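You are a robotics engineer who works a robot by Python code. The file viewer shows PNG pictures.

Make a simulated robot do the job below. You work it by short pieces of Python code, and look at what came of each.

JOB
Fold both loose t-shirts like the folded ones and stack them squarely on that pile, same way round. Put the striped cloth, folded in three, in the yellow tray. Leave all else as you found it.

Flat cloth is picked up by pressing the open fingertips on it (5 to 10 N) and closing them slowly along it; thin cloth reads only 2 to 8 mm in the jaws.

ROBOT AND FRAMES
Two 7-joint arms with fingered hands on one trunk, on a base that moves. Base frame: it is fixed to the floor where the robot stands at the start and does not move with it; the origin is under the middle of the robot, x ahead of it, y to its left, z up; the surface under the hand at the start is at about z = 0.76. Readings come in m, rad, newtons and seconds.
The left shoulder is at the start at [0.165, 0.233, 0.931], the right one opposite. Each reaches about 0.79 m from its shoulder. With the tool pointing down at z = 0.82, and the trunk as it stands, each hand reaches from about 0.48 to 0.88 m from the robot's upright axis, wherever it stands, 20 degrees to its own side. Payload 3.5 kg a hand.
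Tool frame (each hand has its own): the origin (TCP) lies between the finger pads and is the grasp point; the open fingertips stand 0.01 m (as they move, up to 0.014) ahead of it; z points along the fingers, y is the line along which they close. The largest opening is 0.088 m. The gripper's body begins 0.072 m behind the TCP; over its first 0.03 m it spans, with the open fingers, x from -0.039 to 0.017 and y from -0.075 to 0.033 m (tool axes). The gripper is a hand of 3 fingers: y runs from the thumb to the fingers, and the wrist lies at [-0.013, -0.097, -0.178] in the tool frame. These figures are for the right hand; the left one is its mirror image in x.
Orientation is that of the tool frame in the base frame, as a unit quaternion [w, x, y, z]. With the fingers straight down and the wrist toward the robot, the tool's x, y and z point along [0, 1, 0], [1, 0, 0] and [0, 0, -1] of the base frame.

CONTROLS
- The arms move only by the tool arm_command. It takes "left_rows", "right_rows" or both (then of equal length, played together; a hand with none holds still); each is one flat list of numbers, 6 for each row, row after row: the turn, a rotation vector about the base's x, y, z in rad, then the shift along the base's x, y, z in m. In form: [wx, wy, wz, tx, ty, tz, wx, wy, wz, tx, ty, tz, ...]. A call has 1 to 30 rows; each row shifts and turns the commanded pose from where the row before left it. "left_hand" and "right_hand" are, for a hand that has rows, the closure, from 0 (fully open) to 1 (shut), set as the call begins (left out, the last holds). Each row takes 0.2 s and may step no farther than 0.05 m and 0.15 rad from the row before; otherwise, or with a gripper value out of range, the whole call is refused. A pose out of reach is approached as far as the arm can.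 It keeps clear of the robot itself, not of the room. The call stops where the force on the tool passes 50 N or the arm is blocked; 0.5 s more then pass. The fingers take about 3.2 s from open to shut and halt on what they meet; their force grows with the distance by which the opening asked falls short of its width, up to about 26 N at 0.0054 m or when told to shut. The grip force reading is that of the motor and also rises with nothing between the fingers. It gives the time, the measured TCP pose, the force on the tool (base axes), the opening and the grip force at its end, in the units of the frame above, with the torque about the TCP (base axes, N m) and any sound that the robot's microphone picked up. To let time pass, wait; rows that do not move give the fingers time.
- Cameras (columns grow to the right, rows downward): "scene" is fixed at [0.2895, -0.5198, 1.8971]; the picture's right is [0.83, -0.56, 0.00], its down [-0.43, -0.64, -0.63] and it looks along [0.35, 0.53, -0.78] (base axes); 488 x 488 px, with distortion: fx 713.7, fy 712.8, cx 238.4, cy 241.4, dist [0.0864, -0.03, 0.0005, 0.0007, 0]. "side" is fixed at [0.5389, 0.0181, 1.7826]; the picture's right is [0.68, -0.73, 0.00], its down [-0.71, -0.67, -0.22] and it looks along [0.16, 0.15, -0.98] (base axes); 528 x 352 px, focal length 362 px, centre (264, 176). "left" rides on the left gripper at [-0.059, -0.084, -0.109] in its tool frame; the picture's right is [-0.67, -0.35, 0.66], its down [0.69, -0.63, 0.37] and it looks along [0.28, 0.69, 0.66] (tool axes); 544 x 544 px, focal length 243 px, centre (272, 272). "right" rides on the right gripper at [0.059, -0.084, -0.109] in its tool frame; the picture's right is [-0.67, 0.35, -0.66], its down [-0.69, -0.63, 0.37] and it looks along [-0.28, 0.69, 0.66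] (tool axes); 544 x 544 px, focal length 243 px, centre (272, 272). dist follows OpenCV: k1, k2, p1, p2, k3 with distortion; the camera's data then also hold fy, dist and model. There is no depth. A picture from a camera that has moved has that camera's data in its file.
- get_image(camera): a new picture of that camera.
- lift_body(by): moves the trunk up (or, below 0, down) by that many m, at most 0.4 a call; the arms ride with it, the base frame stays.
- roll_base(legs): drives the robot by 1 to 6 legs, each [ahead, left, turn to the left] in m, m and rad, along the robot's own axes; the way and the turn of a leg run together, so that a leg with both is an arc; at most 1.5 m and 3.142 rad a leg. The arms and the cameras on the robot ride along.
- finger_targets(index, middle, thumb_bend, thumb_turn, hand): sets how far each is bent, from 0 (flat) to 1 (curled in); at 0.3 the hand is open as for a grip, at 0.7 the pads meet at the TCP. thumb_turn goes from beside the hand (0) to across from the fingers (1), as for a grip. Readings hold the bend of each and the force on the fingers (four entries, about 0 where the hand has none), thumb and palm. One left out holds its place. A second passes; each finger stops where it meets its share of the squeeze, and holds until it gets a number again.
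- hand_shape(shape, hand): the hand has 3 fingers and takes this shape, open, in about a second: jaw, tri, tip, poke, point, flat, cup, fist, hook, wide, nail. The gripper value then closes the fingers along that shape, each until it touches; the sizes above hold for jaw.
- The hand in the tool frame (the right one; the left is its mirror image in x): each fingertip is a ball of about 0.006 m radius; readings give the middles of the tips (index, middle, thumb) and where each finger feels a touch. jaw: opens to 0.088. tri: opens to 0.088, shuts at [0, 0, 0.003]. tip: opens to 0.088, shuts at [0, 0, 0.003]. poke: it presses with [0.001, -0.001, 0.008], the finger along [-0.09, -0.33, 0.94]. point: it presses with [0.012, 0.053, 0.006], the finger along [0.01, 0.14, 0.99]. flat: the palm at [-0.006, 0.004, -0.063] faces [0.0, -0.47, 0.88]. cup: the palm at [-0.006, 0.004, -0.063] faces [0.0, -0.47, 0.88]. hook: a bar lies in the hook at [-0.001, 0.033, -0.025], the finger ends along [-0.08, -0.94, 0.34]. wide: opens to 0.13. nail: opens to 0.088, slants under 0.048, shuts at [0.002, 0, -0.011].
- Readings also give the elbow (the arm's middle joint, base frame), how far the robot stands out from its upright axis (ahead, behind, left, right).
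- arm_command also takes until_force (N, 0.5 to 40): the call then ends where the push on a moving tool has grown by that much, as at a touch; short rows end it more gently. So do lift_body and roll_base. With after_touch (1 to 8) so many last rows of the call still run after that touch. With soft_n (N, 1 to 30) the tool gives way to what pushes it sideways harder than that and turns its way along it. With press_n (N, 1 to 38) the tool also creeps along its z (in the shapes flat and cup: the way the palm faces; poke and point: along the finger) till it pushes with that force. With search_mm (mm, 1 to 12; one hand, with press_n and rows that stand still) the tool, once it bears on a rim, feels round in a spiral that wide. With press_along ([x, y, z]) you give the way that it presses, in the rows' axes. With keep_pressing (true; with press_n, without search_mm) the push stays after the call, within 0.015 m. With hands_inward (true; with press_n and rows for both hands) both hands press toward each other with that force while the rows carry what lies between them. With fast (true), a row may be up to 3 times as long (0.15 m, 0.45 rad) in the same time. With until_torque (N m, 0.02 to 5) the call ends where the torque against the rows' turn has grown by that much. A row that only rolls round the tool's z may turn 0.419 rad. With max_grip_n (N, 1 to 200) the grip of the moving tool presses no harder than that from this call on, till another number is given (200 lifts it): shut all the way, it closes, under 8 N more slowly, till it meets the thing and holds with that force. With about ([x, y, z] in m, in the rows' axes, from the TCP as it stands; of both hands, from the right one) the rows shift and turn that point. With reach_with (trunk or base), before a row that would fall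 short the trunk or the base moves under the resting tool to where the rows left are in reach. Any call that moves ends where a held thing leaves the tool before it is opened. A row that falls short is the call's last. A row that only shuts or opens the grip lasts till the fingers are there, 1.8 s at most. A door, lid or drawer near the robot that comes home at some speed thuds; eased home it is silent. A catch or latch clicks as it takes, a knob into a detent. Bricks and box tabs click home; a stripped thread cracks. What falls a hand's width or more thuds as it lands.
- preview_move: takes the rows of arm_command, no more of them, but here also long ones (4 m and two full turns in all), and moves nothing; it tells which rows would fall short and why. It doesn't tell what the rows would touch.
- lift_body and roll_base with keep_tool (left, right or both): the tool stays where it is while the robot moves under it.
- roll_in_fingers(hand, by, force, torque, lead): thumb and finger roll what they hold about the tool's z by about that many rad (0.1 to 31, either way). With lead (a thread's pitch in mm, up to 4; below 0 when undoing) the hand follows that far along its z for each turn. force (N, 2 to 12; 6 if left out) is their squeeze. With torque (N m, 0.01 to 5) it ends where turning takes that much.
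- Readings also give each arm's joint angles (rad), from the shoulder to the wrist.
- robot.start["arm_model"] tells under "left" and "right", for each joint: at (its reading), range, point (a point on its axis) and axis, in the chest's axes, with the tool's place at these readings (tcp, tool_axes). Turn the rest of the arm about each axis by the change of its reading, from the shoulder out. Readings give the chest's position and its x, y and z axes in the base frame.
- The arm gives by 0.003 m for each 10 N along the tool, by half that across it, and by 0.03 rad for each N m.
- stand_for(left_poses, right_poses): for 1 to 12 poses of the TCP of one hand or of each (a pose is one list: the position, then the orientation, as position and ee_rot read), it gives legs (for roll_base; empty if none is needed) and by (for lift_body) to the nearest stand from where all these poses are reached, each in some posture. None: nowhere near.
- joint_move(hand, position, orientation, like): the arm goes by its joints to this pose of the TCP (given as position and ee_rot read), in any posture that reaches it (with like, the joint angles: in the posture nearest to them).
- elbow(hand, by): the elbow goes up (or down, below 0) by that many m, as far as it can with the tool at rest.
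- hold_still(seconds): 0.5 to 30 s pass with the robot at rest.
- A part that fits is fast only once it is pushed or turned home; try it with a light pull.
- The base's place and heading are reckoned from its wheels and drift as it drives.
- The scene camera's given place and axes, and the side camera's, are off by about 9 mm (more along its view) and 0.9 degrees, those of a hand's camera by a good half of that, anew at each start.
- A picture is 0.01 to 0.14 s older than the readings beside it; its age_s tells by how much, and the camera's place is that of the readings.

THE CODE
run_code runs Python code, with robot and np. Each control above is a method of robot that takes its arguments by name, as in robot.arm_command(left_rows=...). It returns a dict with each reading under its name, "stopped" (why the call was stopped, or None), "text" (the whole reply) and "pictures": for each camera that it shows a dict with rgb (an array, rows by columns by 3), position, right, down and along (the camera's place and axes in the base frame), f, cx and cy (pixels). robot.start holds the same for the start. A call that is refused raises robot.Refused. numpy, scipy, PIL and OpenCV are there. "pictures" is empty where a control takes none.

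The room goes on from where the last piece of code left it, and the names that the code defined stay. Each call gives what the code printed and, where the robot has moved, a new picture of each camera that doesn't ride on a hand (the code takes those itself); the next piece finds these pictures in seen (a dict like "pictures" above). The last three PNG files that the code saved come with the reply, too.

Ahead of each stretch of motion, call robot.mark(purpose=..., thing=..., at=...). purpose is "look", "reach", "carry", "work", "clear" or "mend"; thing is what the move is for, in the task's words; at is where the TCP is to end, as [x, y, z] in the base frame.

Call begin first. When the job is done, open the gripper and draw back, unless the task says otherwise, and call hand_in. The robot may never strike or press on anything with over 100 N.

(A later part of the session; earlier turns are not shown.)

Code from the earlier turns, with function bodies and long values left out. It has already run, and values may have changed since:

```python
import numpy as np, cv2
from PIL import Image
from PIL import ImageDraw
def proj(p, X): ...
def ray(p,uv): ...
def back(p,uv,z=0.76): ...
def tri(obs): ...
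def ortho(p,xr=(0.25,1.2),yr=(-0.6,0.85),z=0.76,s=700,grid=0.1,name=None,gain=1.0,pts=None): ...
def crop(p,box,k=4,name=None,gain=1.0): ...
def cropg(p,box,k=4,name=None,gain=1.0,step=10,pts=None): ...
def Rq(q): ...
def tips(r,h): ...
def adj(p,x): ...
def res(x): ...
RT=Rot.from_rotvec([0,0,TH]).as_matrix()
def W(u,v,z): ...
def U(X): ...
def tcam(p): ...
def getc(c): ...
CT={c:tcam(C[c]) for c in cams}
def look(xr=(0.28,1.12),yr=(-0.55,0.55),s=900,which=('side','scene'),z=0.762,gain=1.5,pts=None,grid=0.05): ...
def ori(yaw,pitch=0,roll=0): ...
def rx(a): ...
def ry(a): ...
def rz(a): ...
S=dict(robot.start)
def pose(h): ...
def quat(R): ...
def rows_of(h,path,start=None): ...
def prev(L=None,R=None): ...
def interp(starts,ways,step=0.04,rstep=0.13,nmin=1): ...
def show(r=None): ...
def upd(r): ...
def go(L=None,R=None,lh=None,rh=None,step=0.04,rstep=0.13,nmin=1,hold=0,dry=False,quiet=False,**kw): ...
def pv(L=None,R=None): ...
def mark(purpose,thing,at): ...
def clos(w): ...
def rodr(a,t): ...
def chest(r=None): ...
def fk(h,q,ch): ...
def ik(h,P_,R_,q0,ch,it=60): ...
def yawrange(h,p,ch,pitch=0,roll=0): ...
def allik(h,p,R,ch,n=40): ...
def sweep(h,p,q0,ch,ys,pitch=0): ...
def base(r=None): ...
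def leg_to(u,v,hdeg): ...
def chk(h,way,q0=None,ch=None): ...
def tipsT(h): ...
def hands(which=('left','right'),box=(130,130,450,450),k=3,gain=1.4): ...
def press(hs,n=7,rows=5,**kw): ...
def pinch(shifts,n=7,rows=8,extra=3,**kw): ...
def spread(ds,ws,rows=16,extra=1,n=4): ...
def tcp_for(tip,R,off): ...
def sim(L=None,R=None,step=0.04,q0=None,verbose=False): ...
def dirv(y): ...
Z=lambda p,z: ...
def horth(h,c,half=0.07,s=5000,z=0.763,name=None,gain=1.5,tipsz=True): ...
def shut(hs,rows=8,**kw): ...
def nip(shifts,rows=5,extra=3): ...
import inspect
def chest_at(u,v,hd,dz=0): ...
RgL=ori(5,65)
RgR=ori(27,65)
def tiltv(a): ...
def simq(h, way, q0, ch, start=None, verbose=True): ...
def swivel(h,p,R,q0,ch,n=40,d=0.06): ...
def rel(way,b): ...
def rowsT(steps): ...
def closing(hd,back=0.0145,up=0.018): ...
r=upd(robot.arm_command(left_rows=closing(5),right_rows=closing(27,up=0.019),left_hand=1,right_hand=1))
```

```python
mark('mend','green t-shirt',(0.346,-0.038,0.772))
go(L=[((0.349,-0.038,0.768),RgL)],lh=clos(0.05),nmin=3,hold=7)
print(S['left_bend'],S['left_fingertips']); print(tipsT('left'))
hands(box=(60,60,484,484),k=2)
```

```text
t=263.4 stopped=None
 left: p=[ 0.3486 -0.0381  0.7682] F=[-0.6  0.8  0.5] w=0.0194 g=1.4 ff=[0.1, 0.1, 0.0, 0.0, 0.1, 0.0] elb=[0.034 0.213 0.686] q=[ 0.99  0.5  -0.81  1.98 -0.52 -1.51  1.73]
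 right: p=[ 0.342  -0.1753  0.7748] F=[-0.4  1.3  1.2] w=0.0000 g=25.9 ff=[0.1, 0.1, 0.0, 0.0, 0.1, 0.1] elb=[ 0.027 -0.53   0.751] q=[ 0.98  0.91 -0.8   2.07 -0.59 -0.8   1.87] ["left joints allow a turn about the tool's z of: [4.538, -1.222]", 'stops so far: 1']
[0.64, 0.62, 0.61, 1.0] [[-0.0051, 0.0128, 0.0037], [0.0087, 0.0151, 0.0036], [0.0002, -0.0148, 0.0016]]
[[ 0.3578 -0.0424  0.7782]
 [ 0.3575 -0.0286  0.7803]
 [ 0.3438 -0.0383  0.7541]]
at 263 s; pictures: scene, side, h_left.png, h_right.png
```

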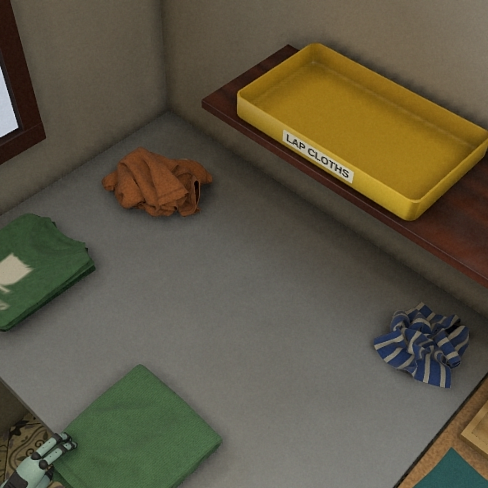

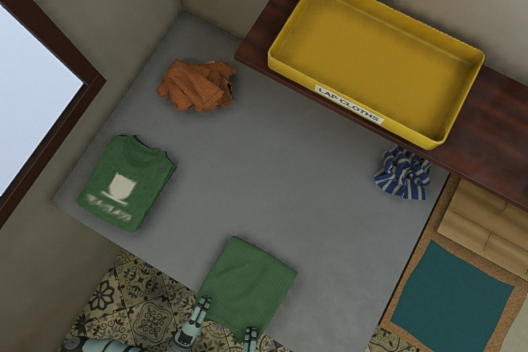

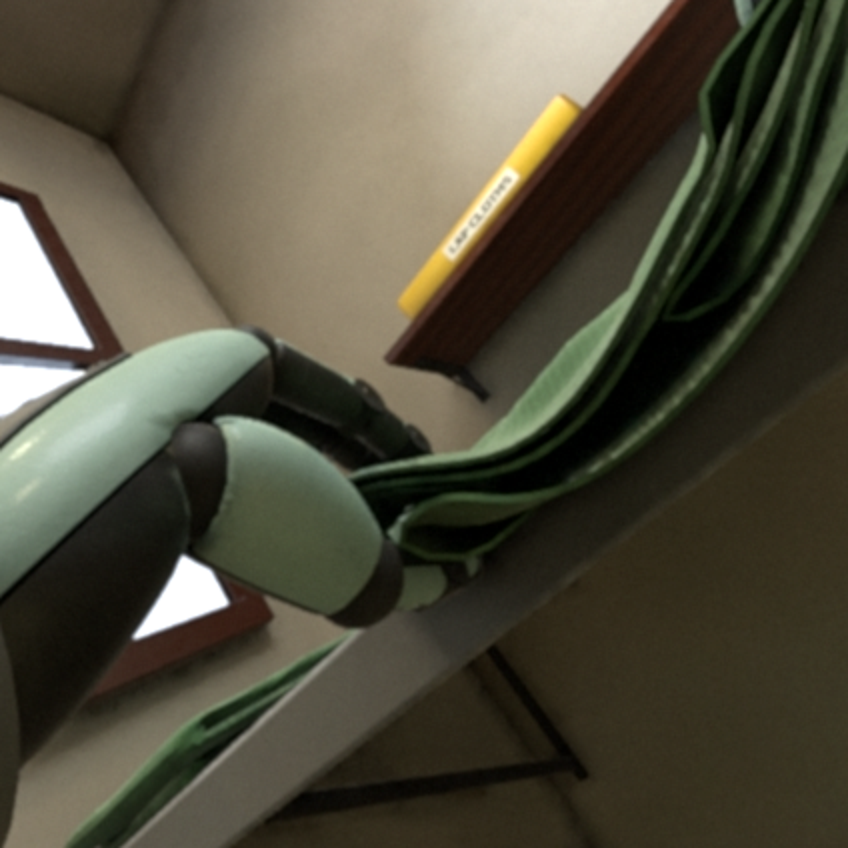

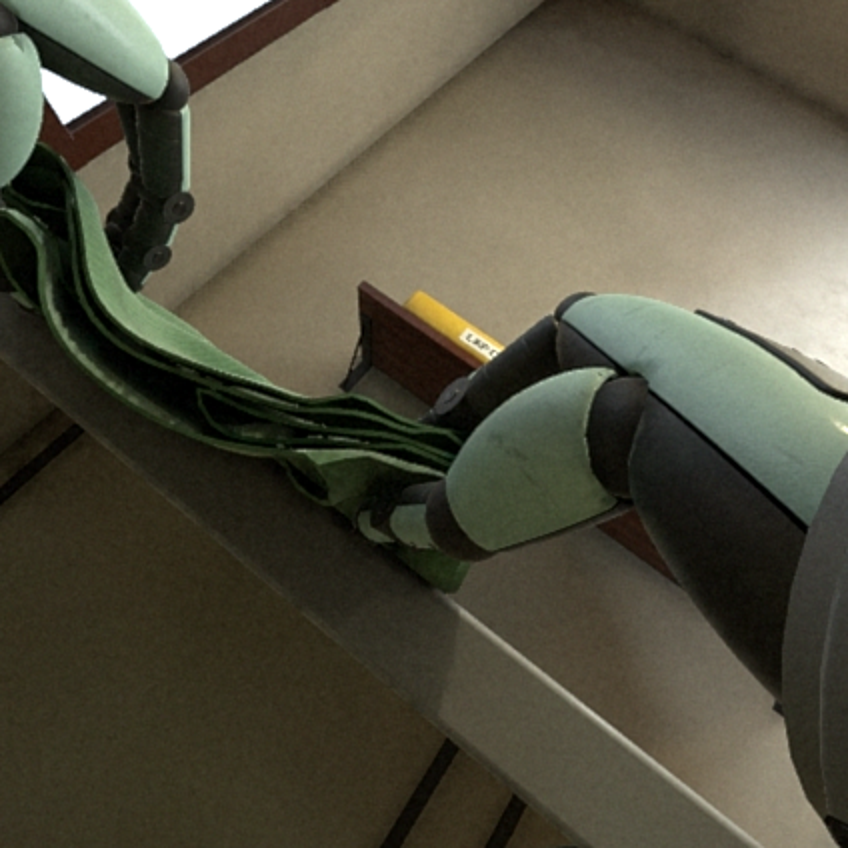

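```python
go(L=[((0.346,-0.038,0.772),RgL)],lh=1,nmin=3,hold=5)
print(S['left_bend'],S['left_fingertips']); print(tipsT('left'))
look((0.25,0.7),(-0.3,0.5),s=1300,which=('side',))
hands(box=(60,60,484,484),k=2)
```

```text
t=265.5 stopped=None
 left: p=[ 0.346  -0.0379  0.7724] F=[-1.   0.3  0.9] w=0.0044 g=26.8 ff=[0.0, 0.0, 0.0, 0.1, 0.0, 0.0] elb=[0.033 0.213 0.686] q=[ 0.98  0.5  -0.8   2.   -0.51 -1.52  1.71]
 right: p=[ 0.3419 -0.1753  0.7748] F=[-0.3  1.2  1.2] w=0.0000 g=25.9 ff=[0.0, 0.0, 0.1, 0.1, 0.1, 0.0] elb=[ 0.027 -0.53   0.751] q=[ 0.98  0.91 -0.8   2.07 -0.59 -0.8   1.87] ["left joints allow a turn about the tool's z of: [4.712, -1.222]", 'stops so far: 1']
[0.69, 0.69, 0.67, 1.0] [[-0.0051, 0.0078, 0.003], [0.0083, 0.0073, 0.0031], [-0.0014, -0.007, 0.0015]]
[[ 0.3525 -0.0425  0.7782]
 [ 0.3512 -0.0291  0.7777]
 [ 0.3445 -0.0394  0.7654]]
at 266 s; pictures: scene, side, o_side.png, h_left.png, h_right.png
```

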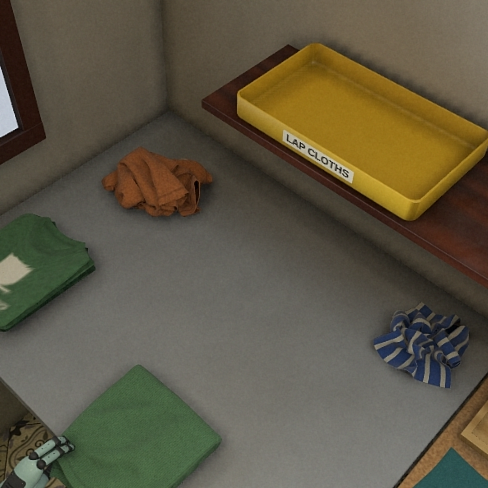

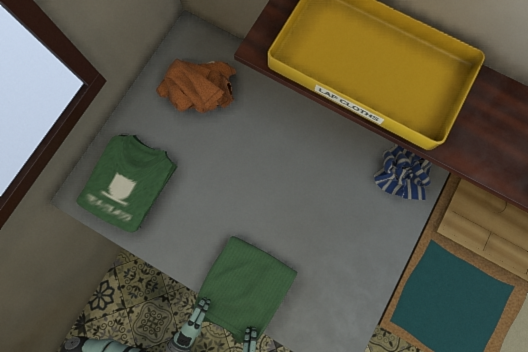

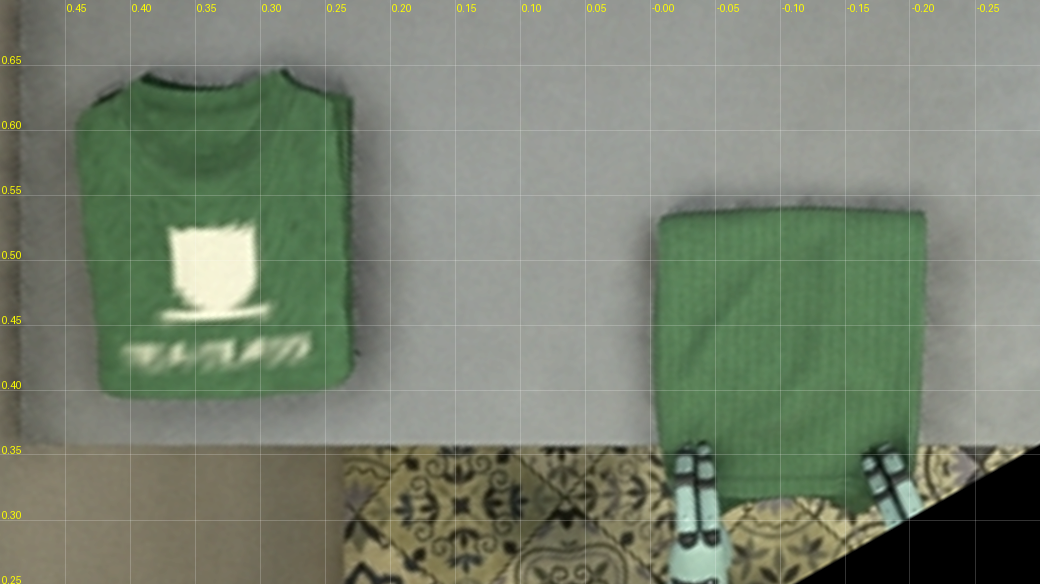

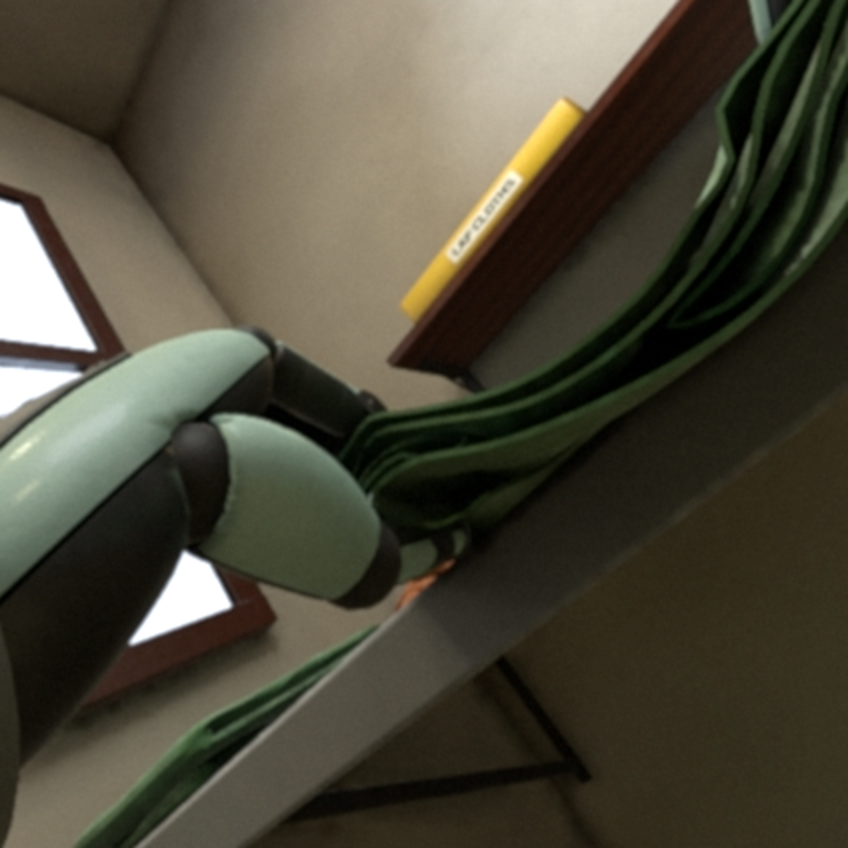

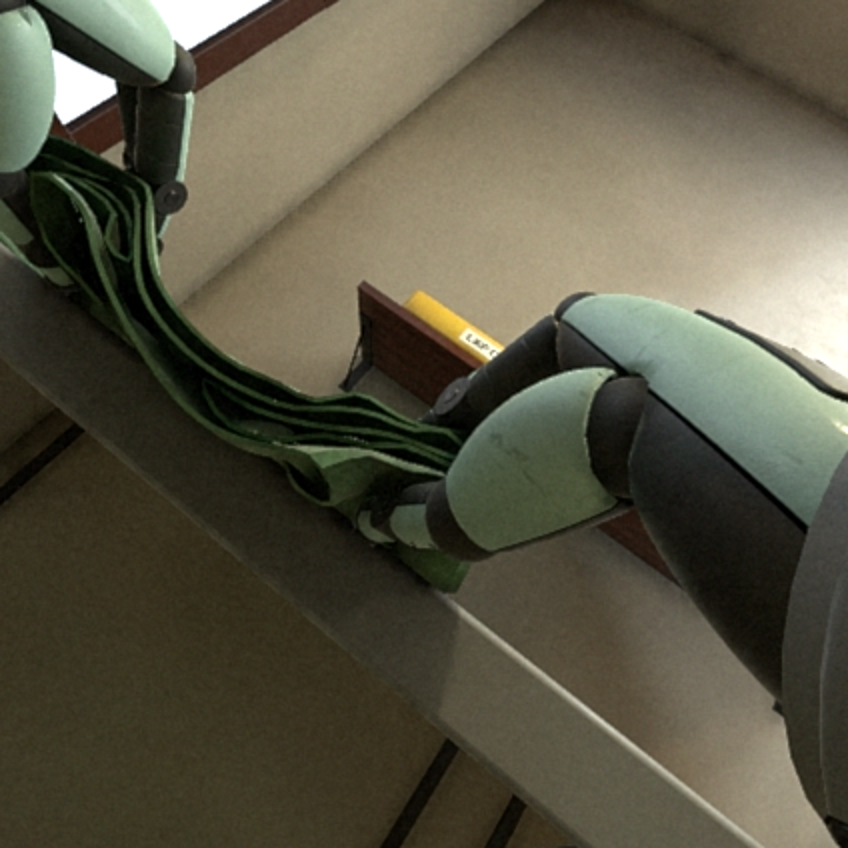

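```python
mark('carry','green t-shirt',(0.43,-0.037,1.02))
r=upd(robot.elbow(hand='left',by=0.17)); show(r)
Lw=[((0.36,-0.037,0.83),tiltv(10)@RgL),((0.40,-0.036,0.93),tiltv(28)@RgL),((0.43,-0.036,1.02),tiltv(45)@RgL)]
Rw=[((0.356,-0.176,0.833),tiltv(10)@RgR),((0.398,-0.177,0.934),tiltv(28)@RgR),((0.43,-0.177,1.025),tiltv(45)@RgR)]
sim(L=Lw,R=Rw,step=0.025)
```

```text
t=267.0 stopped=None
 left: p=[ 0.3459 -0.0375  0.7728] F=[-0.1  1.   1.3] w=0.0044 g=26.1 ff=[0.0, 0.1, 0.0, 0.0, 0.0, 0.1] elb=[0.139 0.23  0.856] q=[ 1.66  0.78 -1.58  2.01  0.29 -2.27  2.65]
 right: p=[ 0.342  -0.1753  0.7749] F=[-0.5  1.4  0.9] w=0.0000 g=26.1 ff=[0.1, 0.0, 0.0, 0.0, 0.1, 0.1] elb=[ 0.027 -0.53   0.751] q=[ 0.98  0.91 -0.8   2.07 -0.59 -0.8   1.87] ['stops so far: 1']
 left: maxerr 0.000 elbow zmin 0.875 v[0.19,0.24] end [0.14 0.19 1.05] wrist zmin 0.79 zmax 1.15 umax 0.28 vmax -0.04 qend [ 2.31  0.82 -1.19  1.35  1.52 -1.78  1.59] q4[1.35,2.08]
 right: maxerr 0.000 elbow zmin 0.769 v[-0.54,-0.47] end [ 0.13 -0.47  1.01] wrist zmin 0.79 zmax 1.14 umax 0.30 vmax -0.28 qend [ 2.1   1.03 -0.98  1.43  1.63 -1.19  1.16] q4[1.43,2.13]
12 rows: every row is in reach
at 267 s; pictures: scene, side
```

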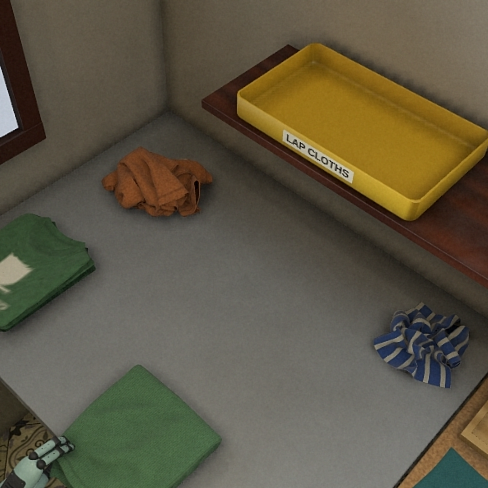

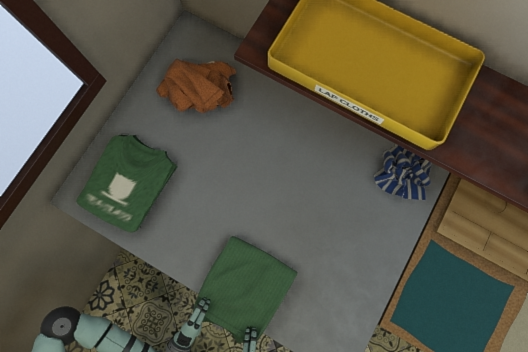

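```python
Lw=[((0.36,-0.037,0.83),tiltv(12)@RgL),((0.40,-0.036,0.93),tiltv(35)@RgL),((0.43,-0.036,1.02),tiltv(52)@RgL)]
Rw=[((0.356,-0.176,0.833),tiltv(12)@RgR),((0.398,-0.177,0.934),tiltv(35)@RgR),((0.43,-0.177,1.025),tiltv(52)@RgR)]
go(L=Lw,R=Rw,step=0.02)
hands(box=(0,0,544,544),k=2)
```

```text
t=271.2 stopped=None
 left: p=[ 0.4302 -0.0359  1.0192] F=[-0.1 -0.3  0.2] w=0.0037 g=25.7 ff=[0.1, 0.0, 0.0, 0.0, 0.0, 0.0] elb=[0.14  0.174 1.055] q=[ 2.31  0.77 -1.12  1.23  1.64 -1.89  1.53]
 right: p=[ 0.4312 -0.1766  1.024 ] F=[-1.2  0.1 -1.5] w=0.0000 g=26.0 ff=[0.1, 0.0, 0.1, 0.1, 0.0, 0.1] elb=[ 0.13  -0.459  1.02 ] q=[ 2.13  0.99 -0.96  1.34  1.77 -1.33  1.15] ["left joints allow a turn about the tool's z of: [1.396, -1.047]", "right joints allow a turn about the tool's z of: [1.396, -1.222]", 'stops so far: 1']
at 271 s; pictures: scene, side, h_left.png, h_right.png
```

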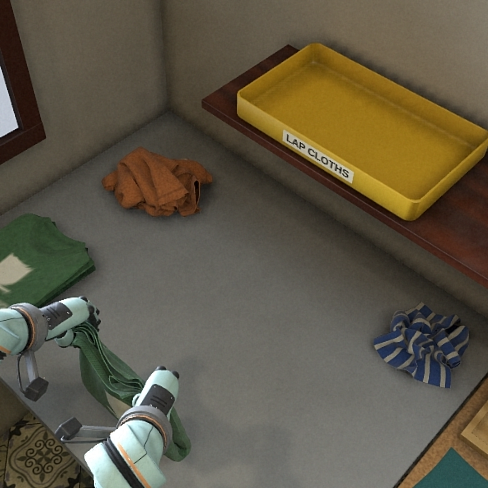

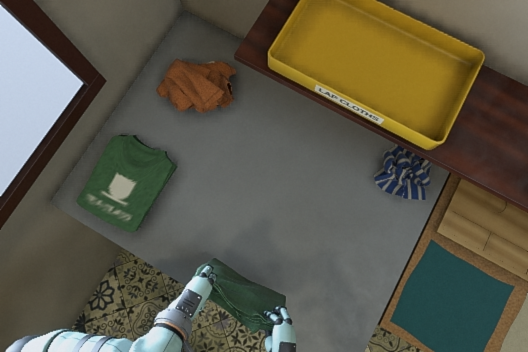

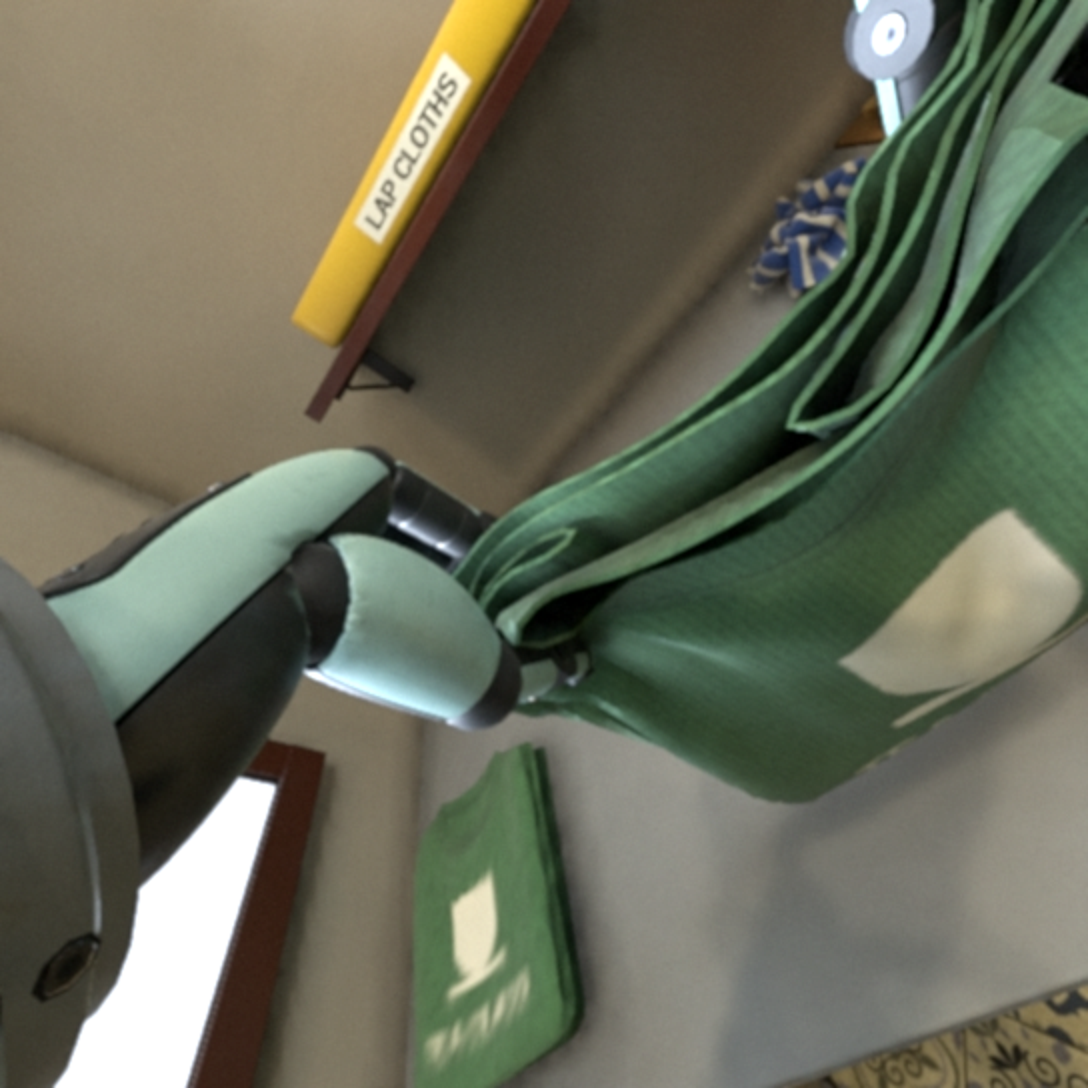

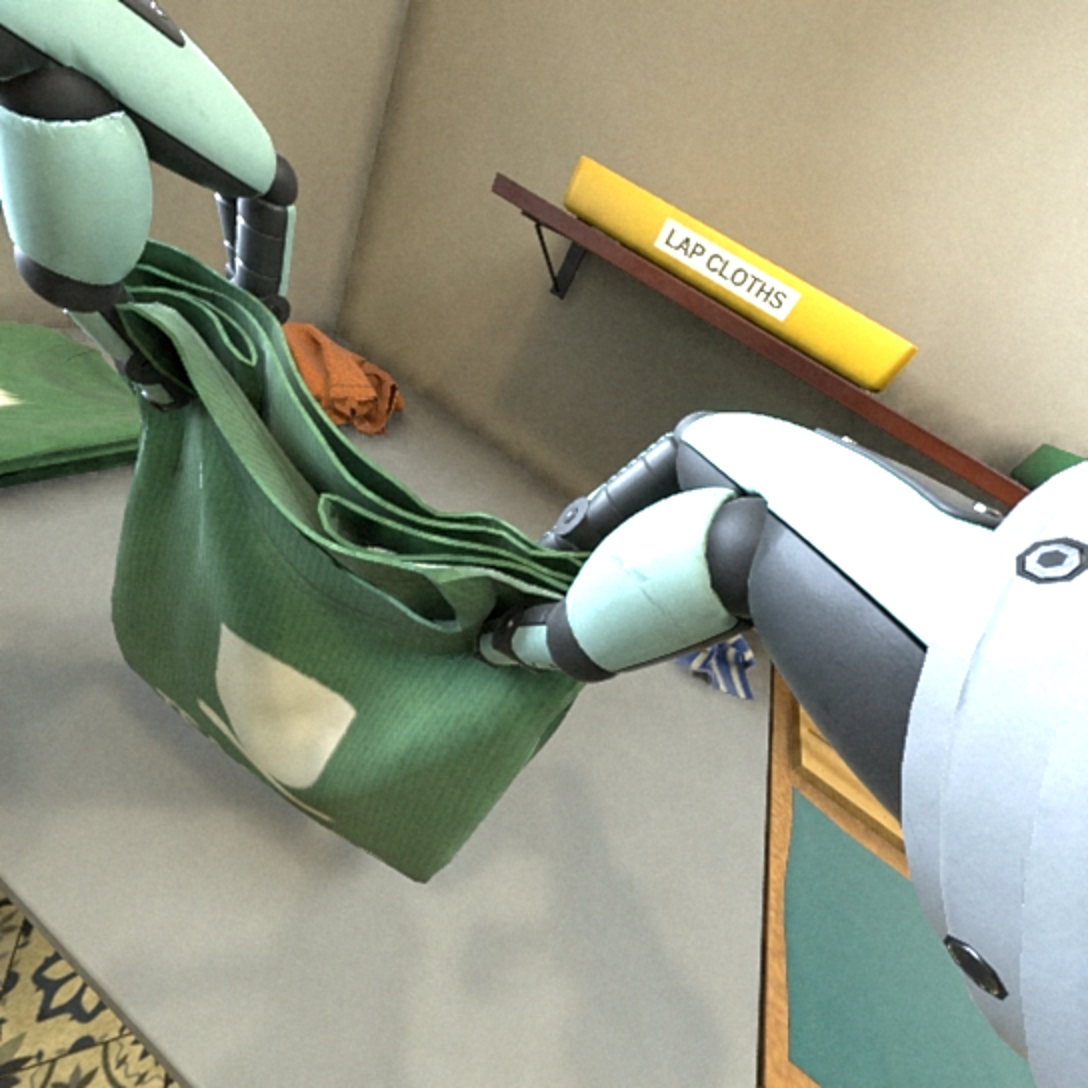

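```python
getc('scene');getc('side')
print('BR',tri([(CT['right'],np.array((425,882))/2),(CT['scene'],(181,460))]))
print('print TL',tri([(CT['right'],np.array((222,624))/2),(CT['left'],np.array((840,661))/2)]))
print('print TR',tri([(CT['right'],np.array((355,712))/2),(CT['left'],np.array((1011,510))/2)]))
print('BL',tri([(CT['right'],np.array((135,675))/2),(CT['left'],np.array((805,800))/2)]))
look((0.33,0.7),(0.17,0.5),s=2600,z=0.79,grid=0.02)
```

```text
BR (array([ 0.4472, -0.2081,  0.8381]), [np.float64(0.0001057981407137343), np.float64(0.00010579814071368524)])
print TL (array([ 0.4225, -0.082 ,  0.9384]), [np.float64(0.0007600200820642056), np.float64(0.0007600200820640939)])
print TR (array([ 0.4293, -0.1448,  0.9399]), [np.float64(0.00016326252840135984), np.float64(0.0001632625284012625)])
BL (array([ 0.4427, -0.0028,  0.8047]), [np.float64(0.003293993308632475), np.float64(0.0032939933086324705)])
at 271 s; pictures: o_side.png, o_scene.png
```

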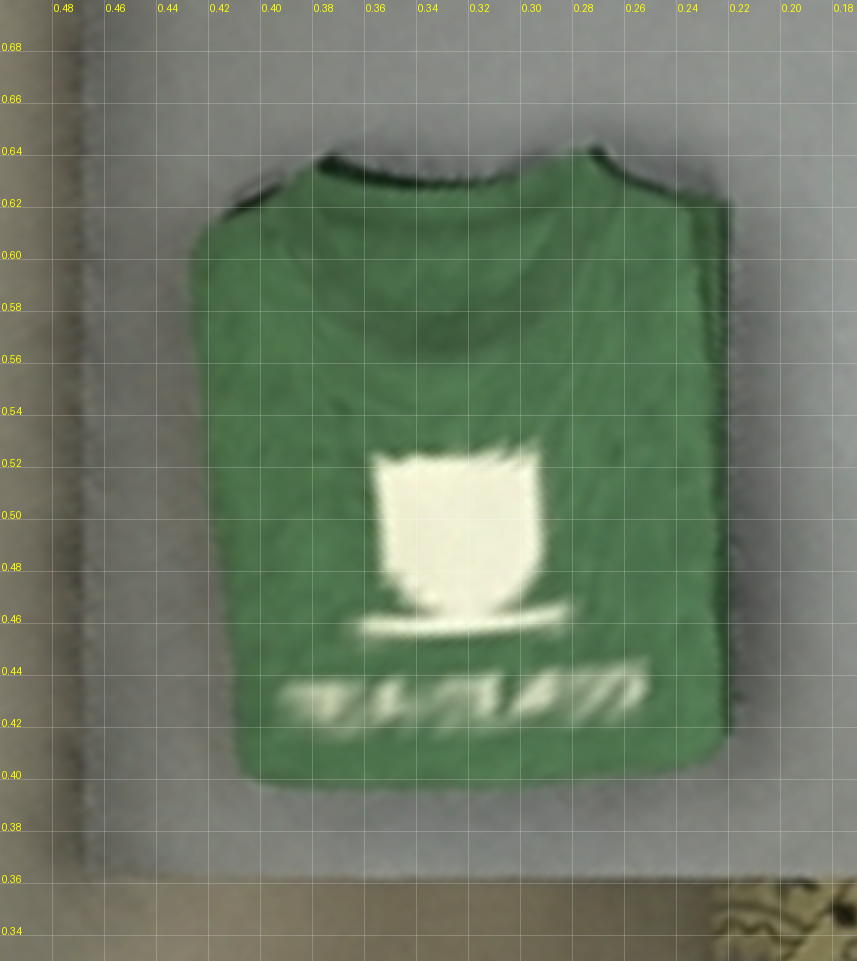

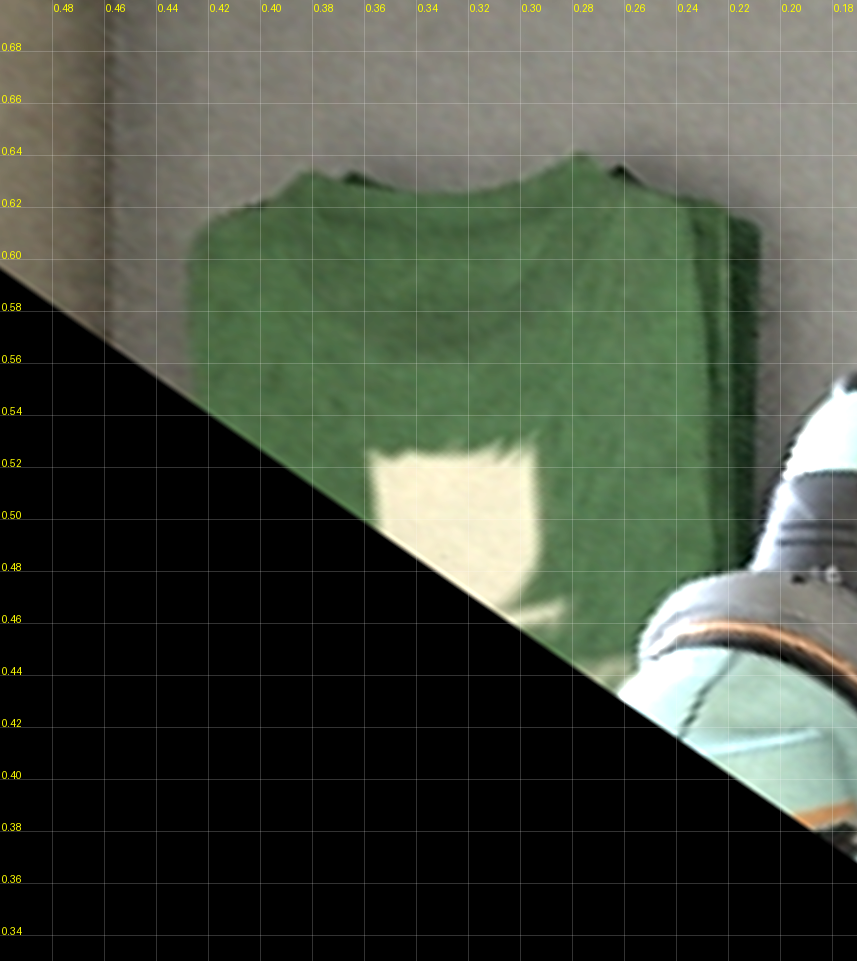

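```python
mark('carry','green t-shirt',(0.597,0.40,0.815))
r=upd(robot.roll_base(legs=[leg_to(0.0,-0.18,27)])); show(r); print(base())
Q=rz(2.5)
Lw=[((0.52,0.33,1.03),rz(14)@tiltv(55)@RgL),((0.385,0.392,1.005),Q@tiltv(62)@RgL)]
Rw=[((0.552,0.193,1.035),rz(14)@tiltv(55)@RgR),((0.391,0.252,1.01),Q@tiltv(62)@RgR)]
sim(L=Lw,R=Rw,step=0.025)
```

```text
t=274.2 stopped=None
 left: p=[0.6091 0.2252 1.0199] F=[ 0.5 -0.6 -0.5] w=0.0035 g=26.2 ff=[0.0, 0.1, 0.1, 0.1, 0.0, 0.0] elb=[0.255 0.275 1.055] q=[ 2.31  0.76 -1.12  1.23  1.64 -1.89  1.53]
 right: p=[0.675  0.1016 1.0247] F=[-1.  -1.4 -0.7] w=0.0000 g=25.6 ff=[0.1, 0.0, 0.1, 0.0, 0.0, 0.0] elb=[ 0.541 -0.289  1.021] q=[ 2.13  0.99 -0.96  1.34  1.77 -1.33  1.16] ['stops so far: 1']
(np.float64(-0.002480184456526604), np.float64(-0.17807194805769266), np.float64(27.71648235185386))
 left: maxerr 0.000 elbow zmin 1.017 v[0.29,0.40] end [0.04 0.4  1.02] wrist zmin 1.18 zmax 1.19 umax 0.48 vmax 0.38 qend [ 1.93  1.58 -0.79  1.64  2.21 -1.77  0.72] q4[1.24,1.64]
 right: maxerr 0.000 elbow zmin 1.025 v[-0.27,-0.11] end [ 0.42 -0.11  1.11] wrist zmin 1.16 zmax 1.17 umax 0.60 vmax 0.14 qend [ 2.63  0.36 -1.32  1.32  1.9  -1.83  2.51] q4[1.32,1.39]
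14 rows: every row is in reach
at 274 s; pictures: scene, side
```

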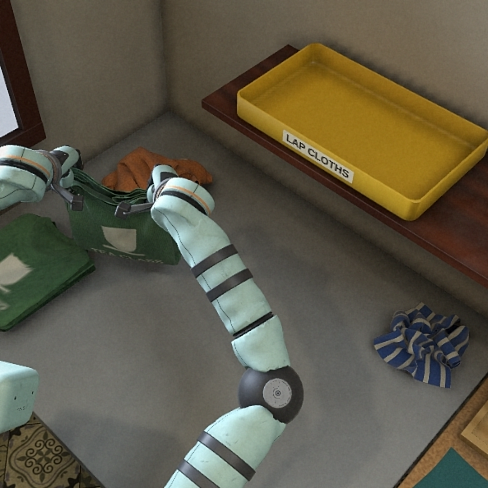

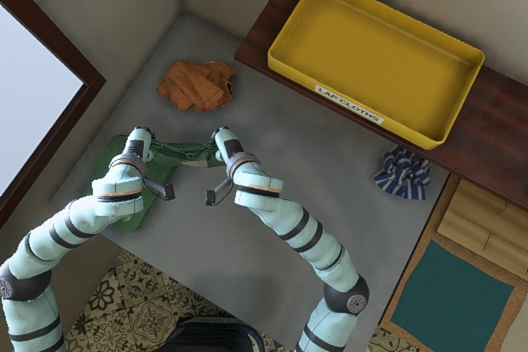

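```python
Lw=[((0.52,0.33,1.03),rz(14)@tiltv(55)@RgL),((0.43,0.38,1.02),rz(5)@tiltv(60)@RgL)]
Rw=[((0.552,0.193,1.035),rz(14)@tiltv(55)@RgR),((0.442,0.240,1.025),rz(5)@tiltv(60)@RgR)]
go(L=Lw,R=Rw,step=0.022)
print(fk('left',S['left_joint angles'],chest())[2][5])
for c_ in ('side','scene'): getc(c_)
def marktips(c_,box,k=5,name=None):
    p=CT[c_]; im=Image.fromarray(p['rgb']).crop(box); im=im.resize((im.width*k,im.height*k),Image.BICUBIC); d=ImageDraw.Draw(im)
    for hh in ('left','right'):
        for t in tipsT(hh):
            a=(np.ravel(proj(p,t))+0.5-np.array(box[:2]))*k; d.ellipse([a[0]-3,a[1]-3,a[0]+3,a[1]+3],outline='red')
    im.save(name or f'm_{c_}.png')
marktips('side',(0,120,200,300))
hands(box=(0,0,544,544),k=2)
```

```text
t=279.4 stopped=None
 left: p=[0.4305 0.3808 1.0201] F=[-0.1  0.   0.6] w=0.0035 g=26.3 ff=[0.0, 0.1, 0.0, 0.0, 0.0, 0.0] elb=[0.086 0.39  1.022] q=[ 2.02  1.43 -0.81  1.55  2.11 -1.82  0.83]
 right: p=[0.4416 0.2413 1.0242] F=[-1.1 -1.4 -0.9] w=0.0000 g=26.5 ff=[0.0, 0.1, 0.1, 0.0, 0.0, 0.0] elb=[ 0.444 -0.136  1.104] q=[ 2.57  0.46 -1.26  1.34  1.83 -1.8   2.35] ["left joints allow a turn about the tool's z of: [1.047, -2.094]", "right joints allow a turn about the tool's z of: [0.524, -2.443]", 'stops so far: 1']
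[0.3139 0.3626 1.1937]
at 280 s; pictures: scene, side, m_side.png, h_left.png, h_right.png
```

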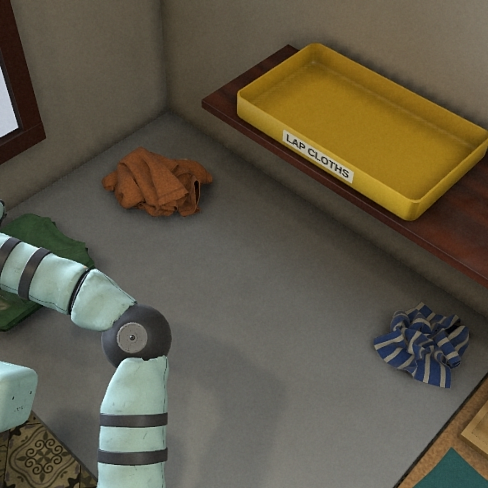

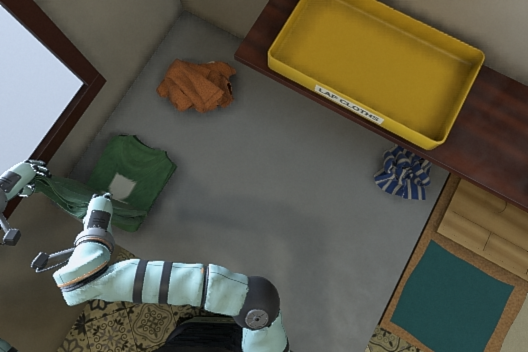

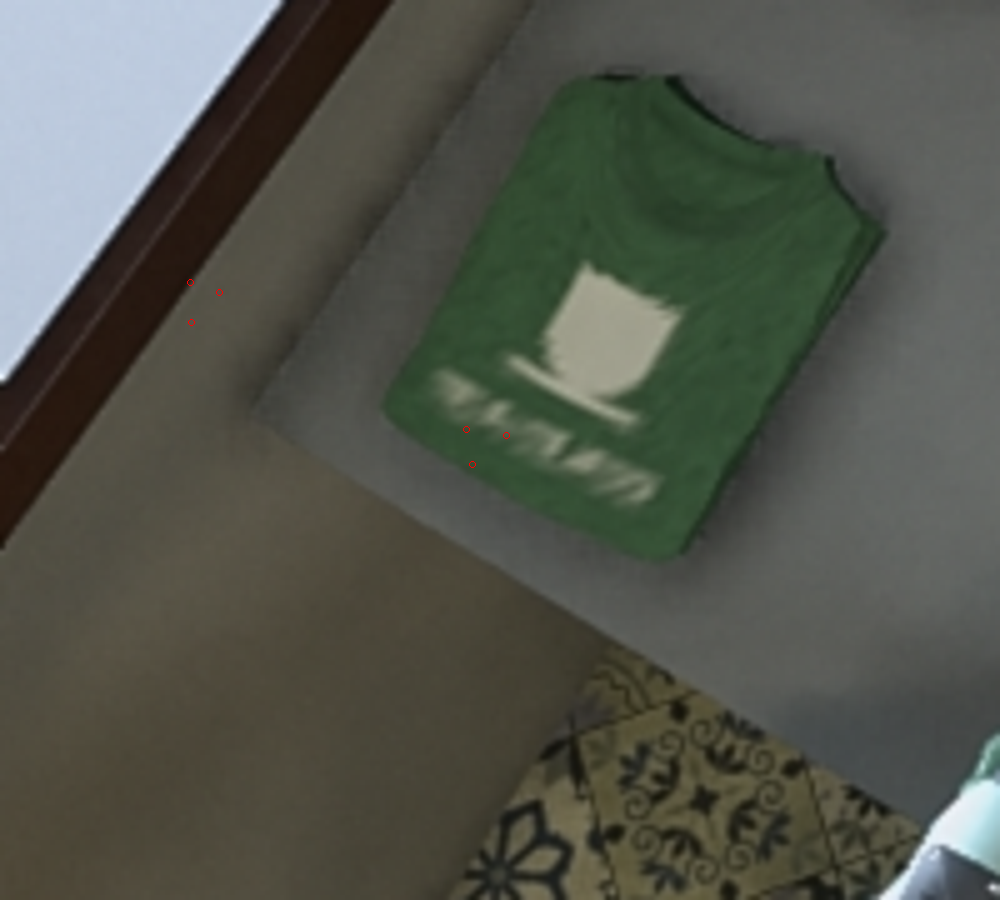

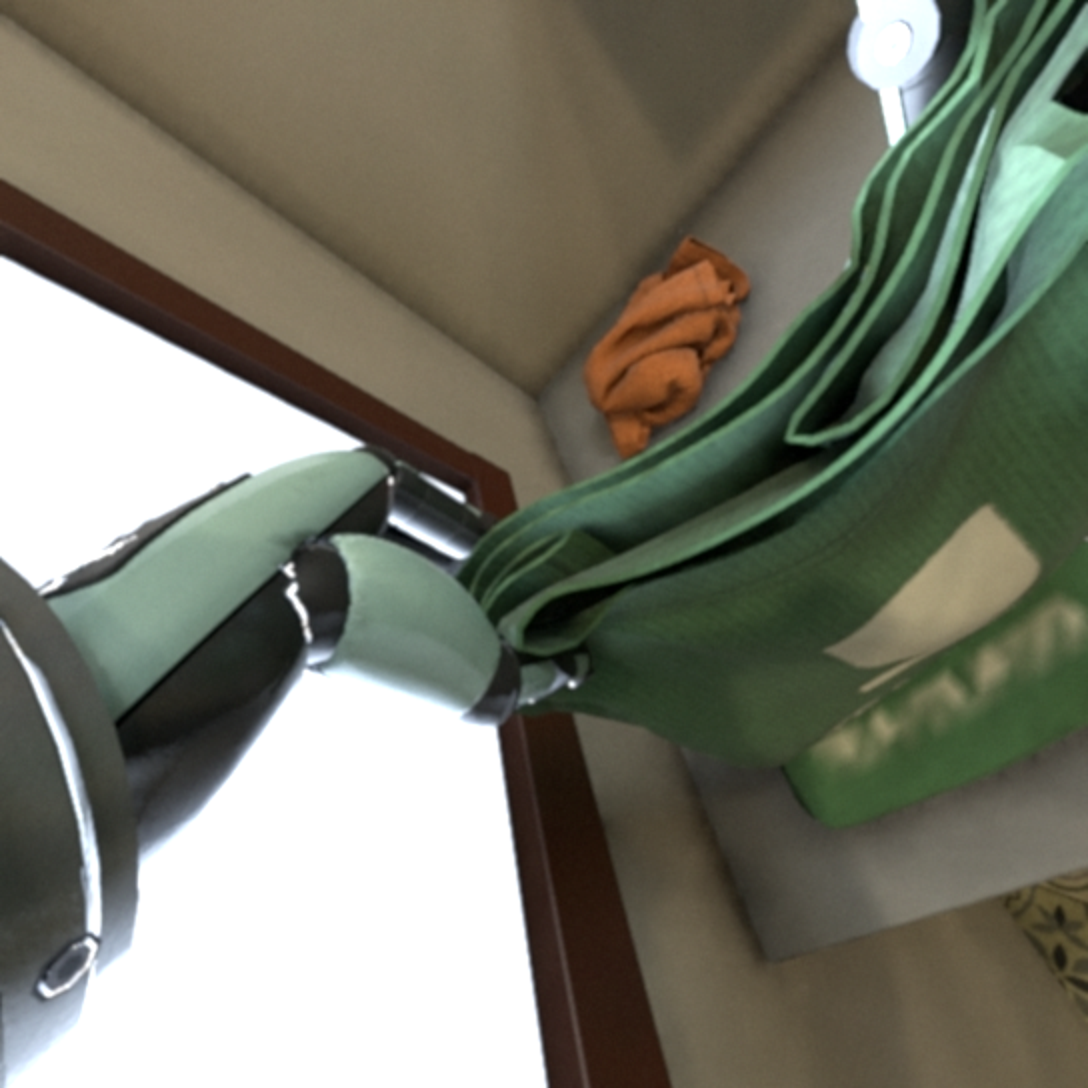

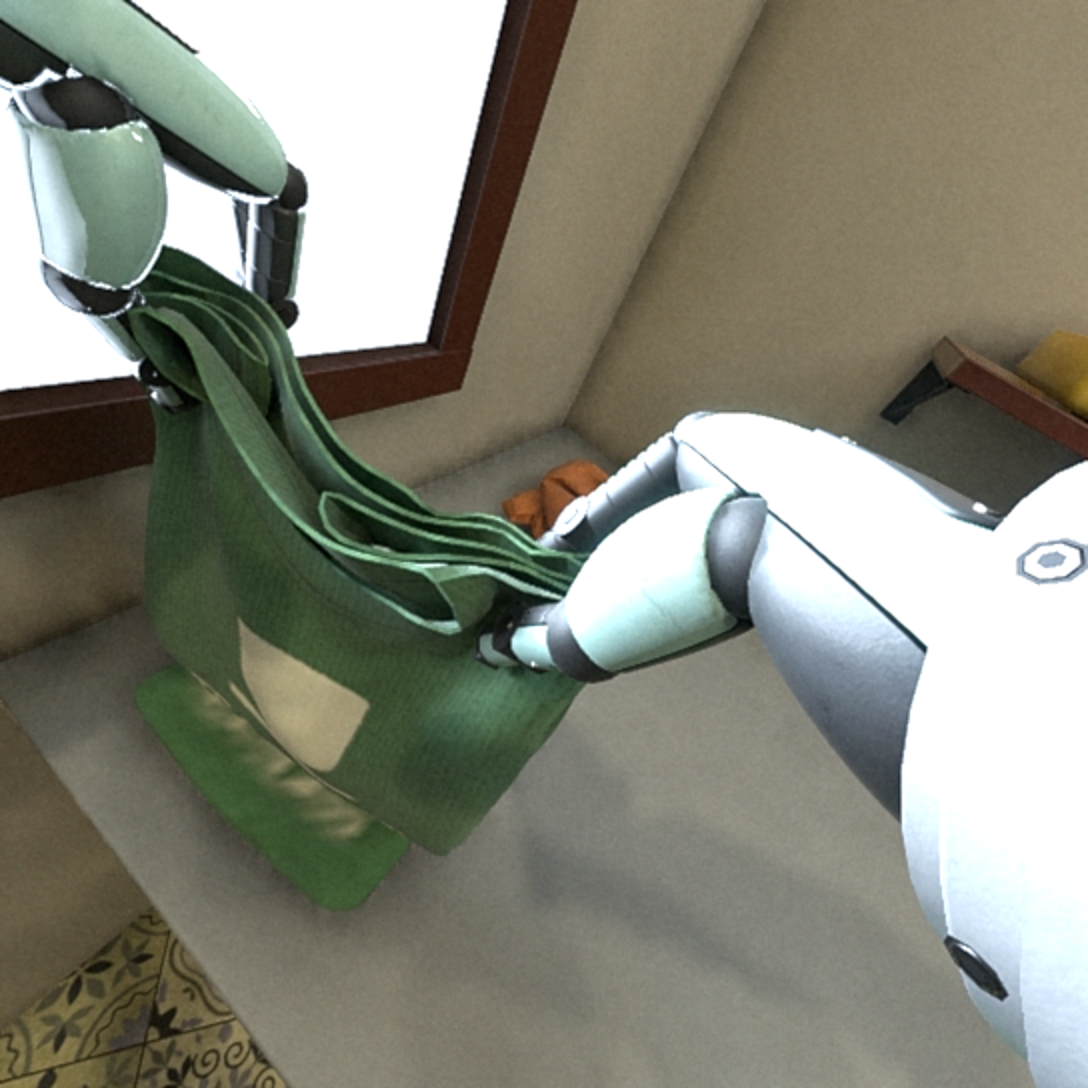

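```python
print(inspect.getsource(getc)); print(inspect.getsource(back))
for c_ in ('side','scene'): CT[c_]=getc(c_)
marktips('side',(0,120,200,300))
print('corner L cam',back(CT['left'],np.array((767,961))/2,0.761))
print('edge L cam',back(CT['left'],np.array((1004,897))/2,0.761))
print('edge R cam',back(CT['right'],np.array((155,905))/2,0.761),back(CT['right'],np.array((280,1075))/2,0.761))
print('pile NL',back(CT['left'],np.array((828,826))/2,0.778), back(CT['right'],np.array((135,700))/2,0.778))
print('pile NR',back(CT['right'],np.array((342,910))/2,0.778))
print('back corner', back(CT['left'],np.array((537,400))/2,0.761),back(CT['right'],np.array((565,424))/2,0.761))
print('packet BR', back(CT['right'],np.array((443,855))/2,0.838))
```

```text
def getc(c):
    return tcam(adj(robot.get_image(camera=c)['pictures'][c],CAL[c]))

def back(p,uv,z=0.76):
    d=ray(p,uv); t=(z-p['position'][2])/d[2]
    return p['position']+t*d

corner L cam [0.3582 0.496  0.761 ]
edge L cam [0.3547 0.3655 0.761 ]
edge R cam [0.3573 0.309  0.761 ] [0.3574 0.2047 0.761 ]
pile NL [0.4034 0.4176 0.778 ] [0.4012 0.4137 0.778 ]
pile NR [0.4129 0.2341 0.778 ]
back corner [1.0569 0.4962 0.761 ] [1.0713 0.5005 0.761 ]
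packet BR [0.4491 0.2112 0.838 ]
at 281 s; pictures: m_side.png
```

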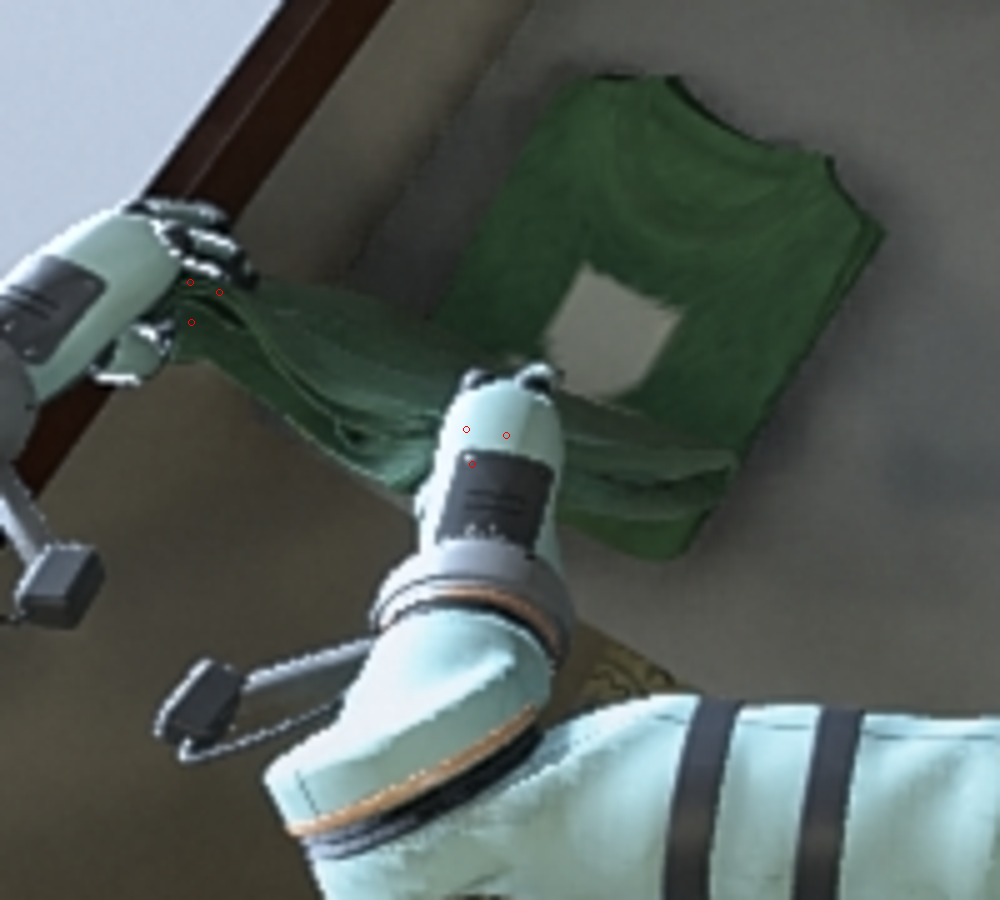

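```python
def layp(u,z,a,vc=0.330,rot=2.5,half=0.0703,du=0.003,dz=0.004):
    Q=rz(rot); c=np.array([u,vc-(0.6-u)*np.tan(np.radians(rot)),z])
    s=min(1,max(0,(u-0.39)/0.2))
    return (c+Q@np.array([-du*s*0.5,half,-dz*(1-s)*0.5]),Q@tiltv(a)@RgL),(c+Q@np.array([du*s*0.5,-half,dz*(1-s)*0.5]),Q@tiltv(a)@RgR)
P1=[layp(0.383,1.005,64),layp(0.385,0.978,66),layp(0.44,0.975,72),layp(0.50,0.953,78)]
sim(L=[p[0] for p in P1]+[layp(0.6,0.815,85)[0]],R=[p[1] for p in P1]+[layp(0.6,0.815,85)[1]],step=0.02)
go(L=[p[0] for p in P1],R=[p[1] for p in P1],step=0.014)
hands(box=(0,0,544,544),k=2)
```

```text
left: maxerr 0.017 elbow zmin 0.975 v[0.25,0.40] end [0.3  0.25 0.98] wrist zmin 1.01 zmax 1.19 umax 0.55 vmax 0.39 qend [ 2.08  0.55 -1.07  0.19  1.87 -1.66  0.14] q4[0.19,1.67]
 right: maxerr 0.000 elbow zmin 0.955 v[-0.13,-0.11] end [ 0.49 -0.11  0.95] wrist zmin 0.99 zmax 1.17 umax 0.58 vmax 0.16 qend [ 2.08  0.35 -1.18  0.75  1.74 -1.37  1.73] q4[0.75,1.38]
21 rows: left hand would fall short: row 19, 20, 21 (row 19: the arm is stretched; short by 0.011 m and 0.0 rad; no clear posture reaches the last pose from here; it does with the base 0.1 m ahead and 0.0 to the left; it does with the tool turned by [0.436, -0.244, -0.157] rad about the base axes; with reach_with the robot looks for a place from which the rows are in reach)
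t=284.9 stopped=None
 left: p=[0.4963 0.3955 0.9514] F=[ 0.8  0.2 -0.3] w=0.0035 g=25.6 ff=[0.1, 0.0, 0.0, 0.0, 0.0, 0.1] elb=[0.185 0.355 1.014] q=[ 2.09  1.09 -0.95  1.07  2.12 -2.03  0.68]
 right: p=[0.5045 0.2547 0.9534] F=[-1.6 -0.2  0. ] w=0.0000 g=26.0 ff=[0.0, 0.0, 0.1, 0.0, 0.0, 0.1] elb=[ 0.473 -0.129  1.047] q=[ 2.36  0.44 -1.21  1.12  1.88 -1.67  2.18] ["left joints allow a turn about the tool's z of: [0.524, -1.571]", "right joints allow a turn about the tool's z of: [0.524, -2.094]", 'stops so far: 1']
at 285 s; pictures: scene, side, h_left.png, h_right.png
```

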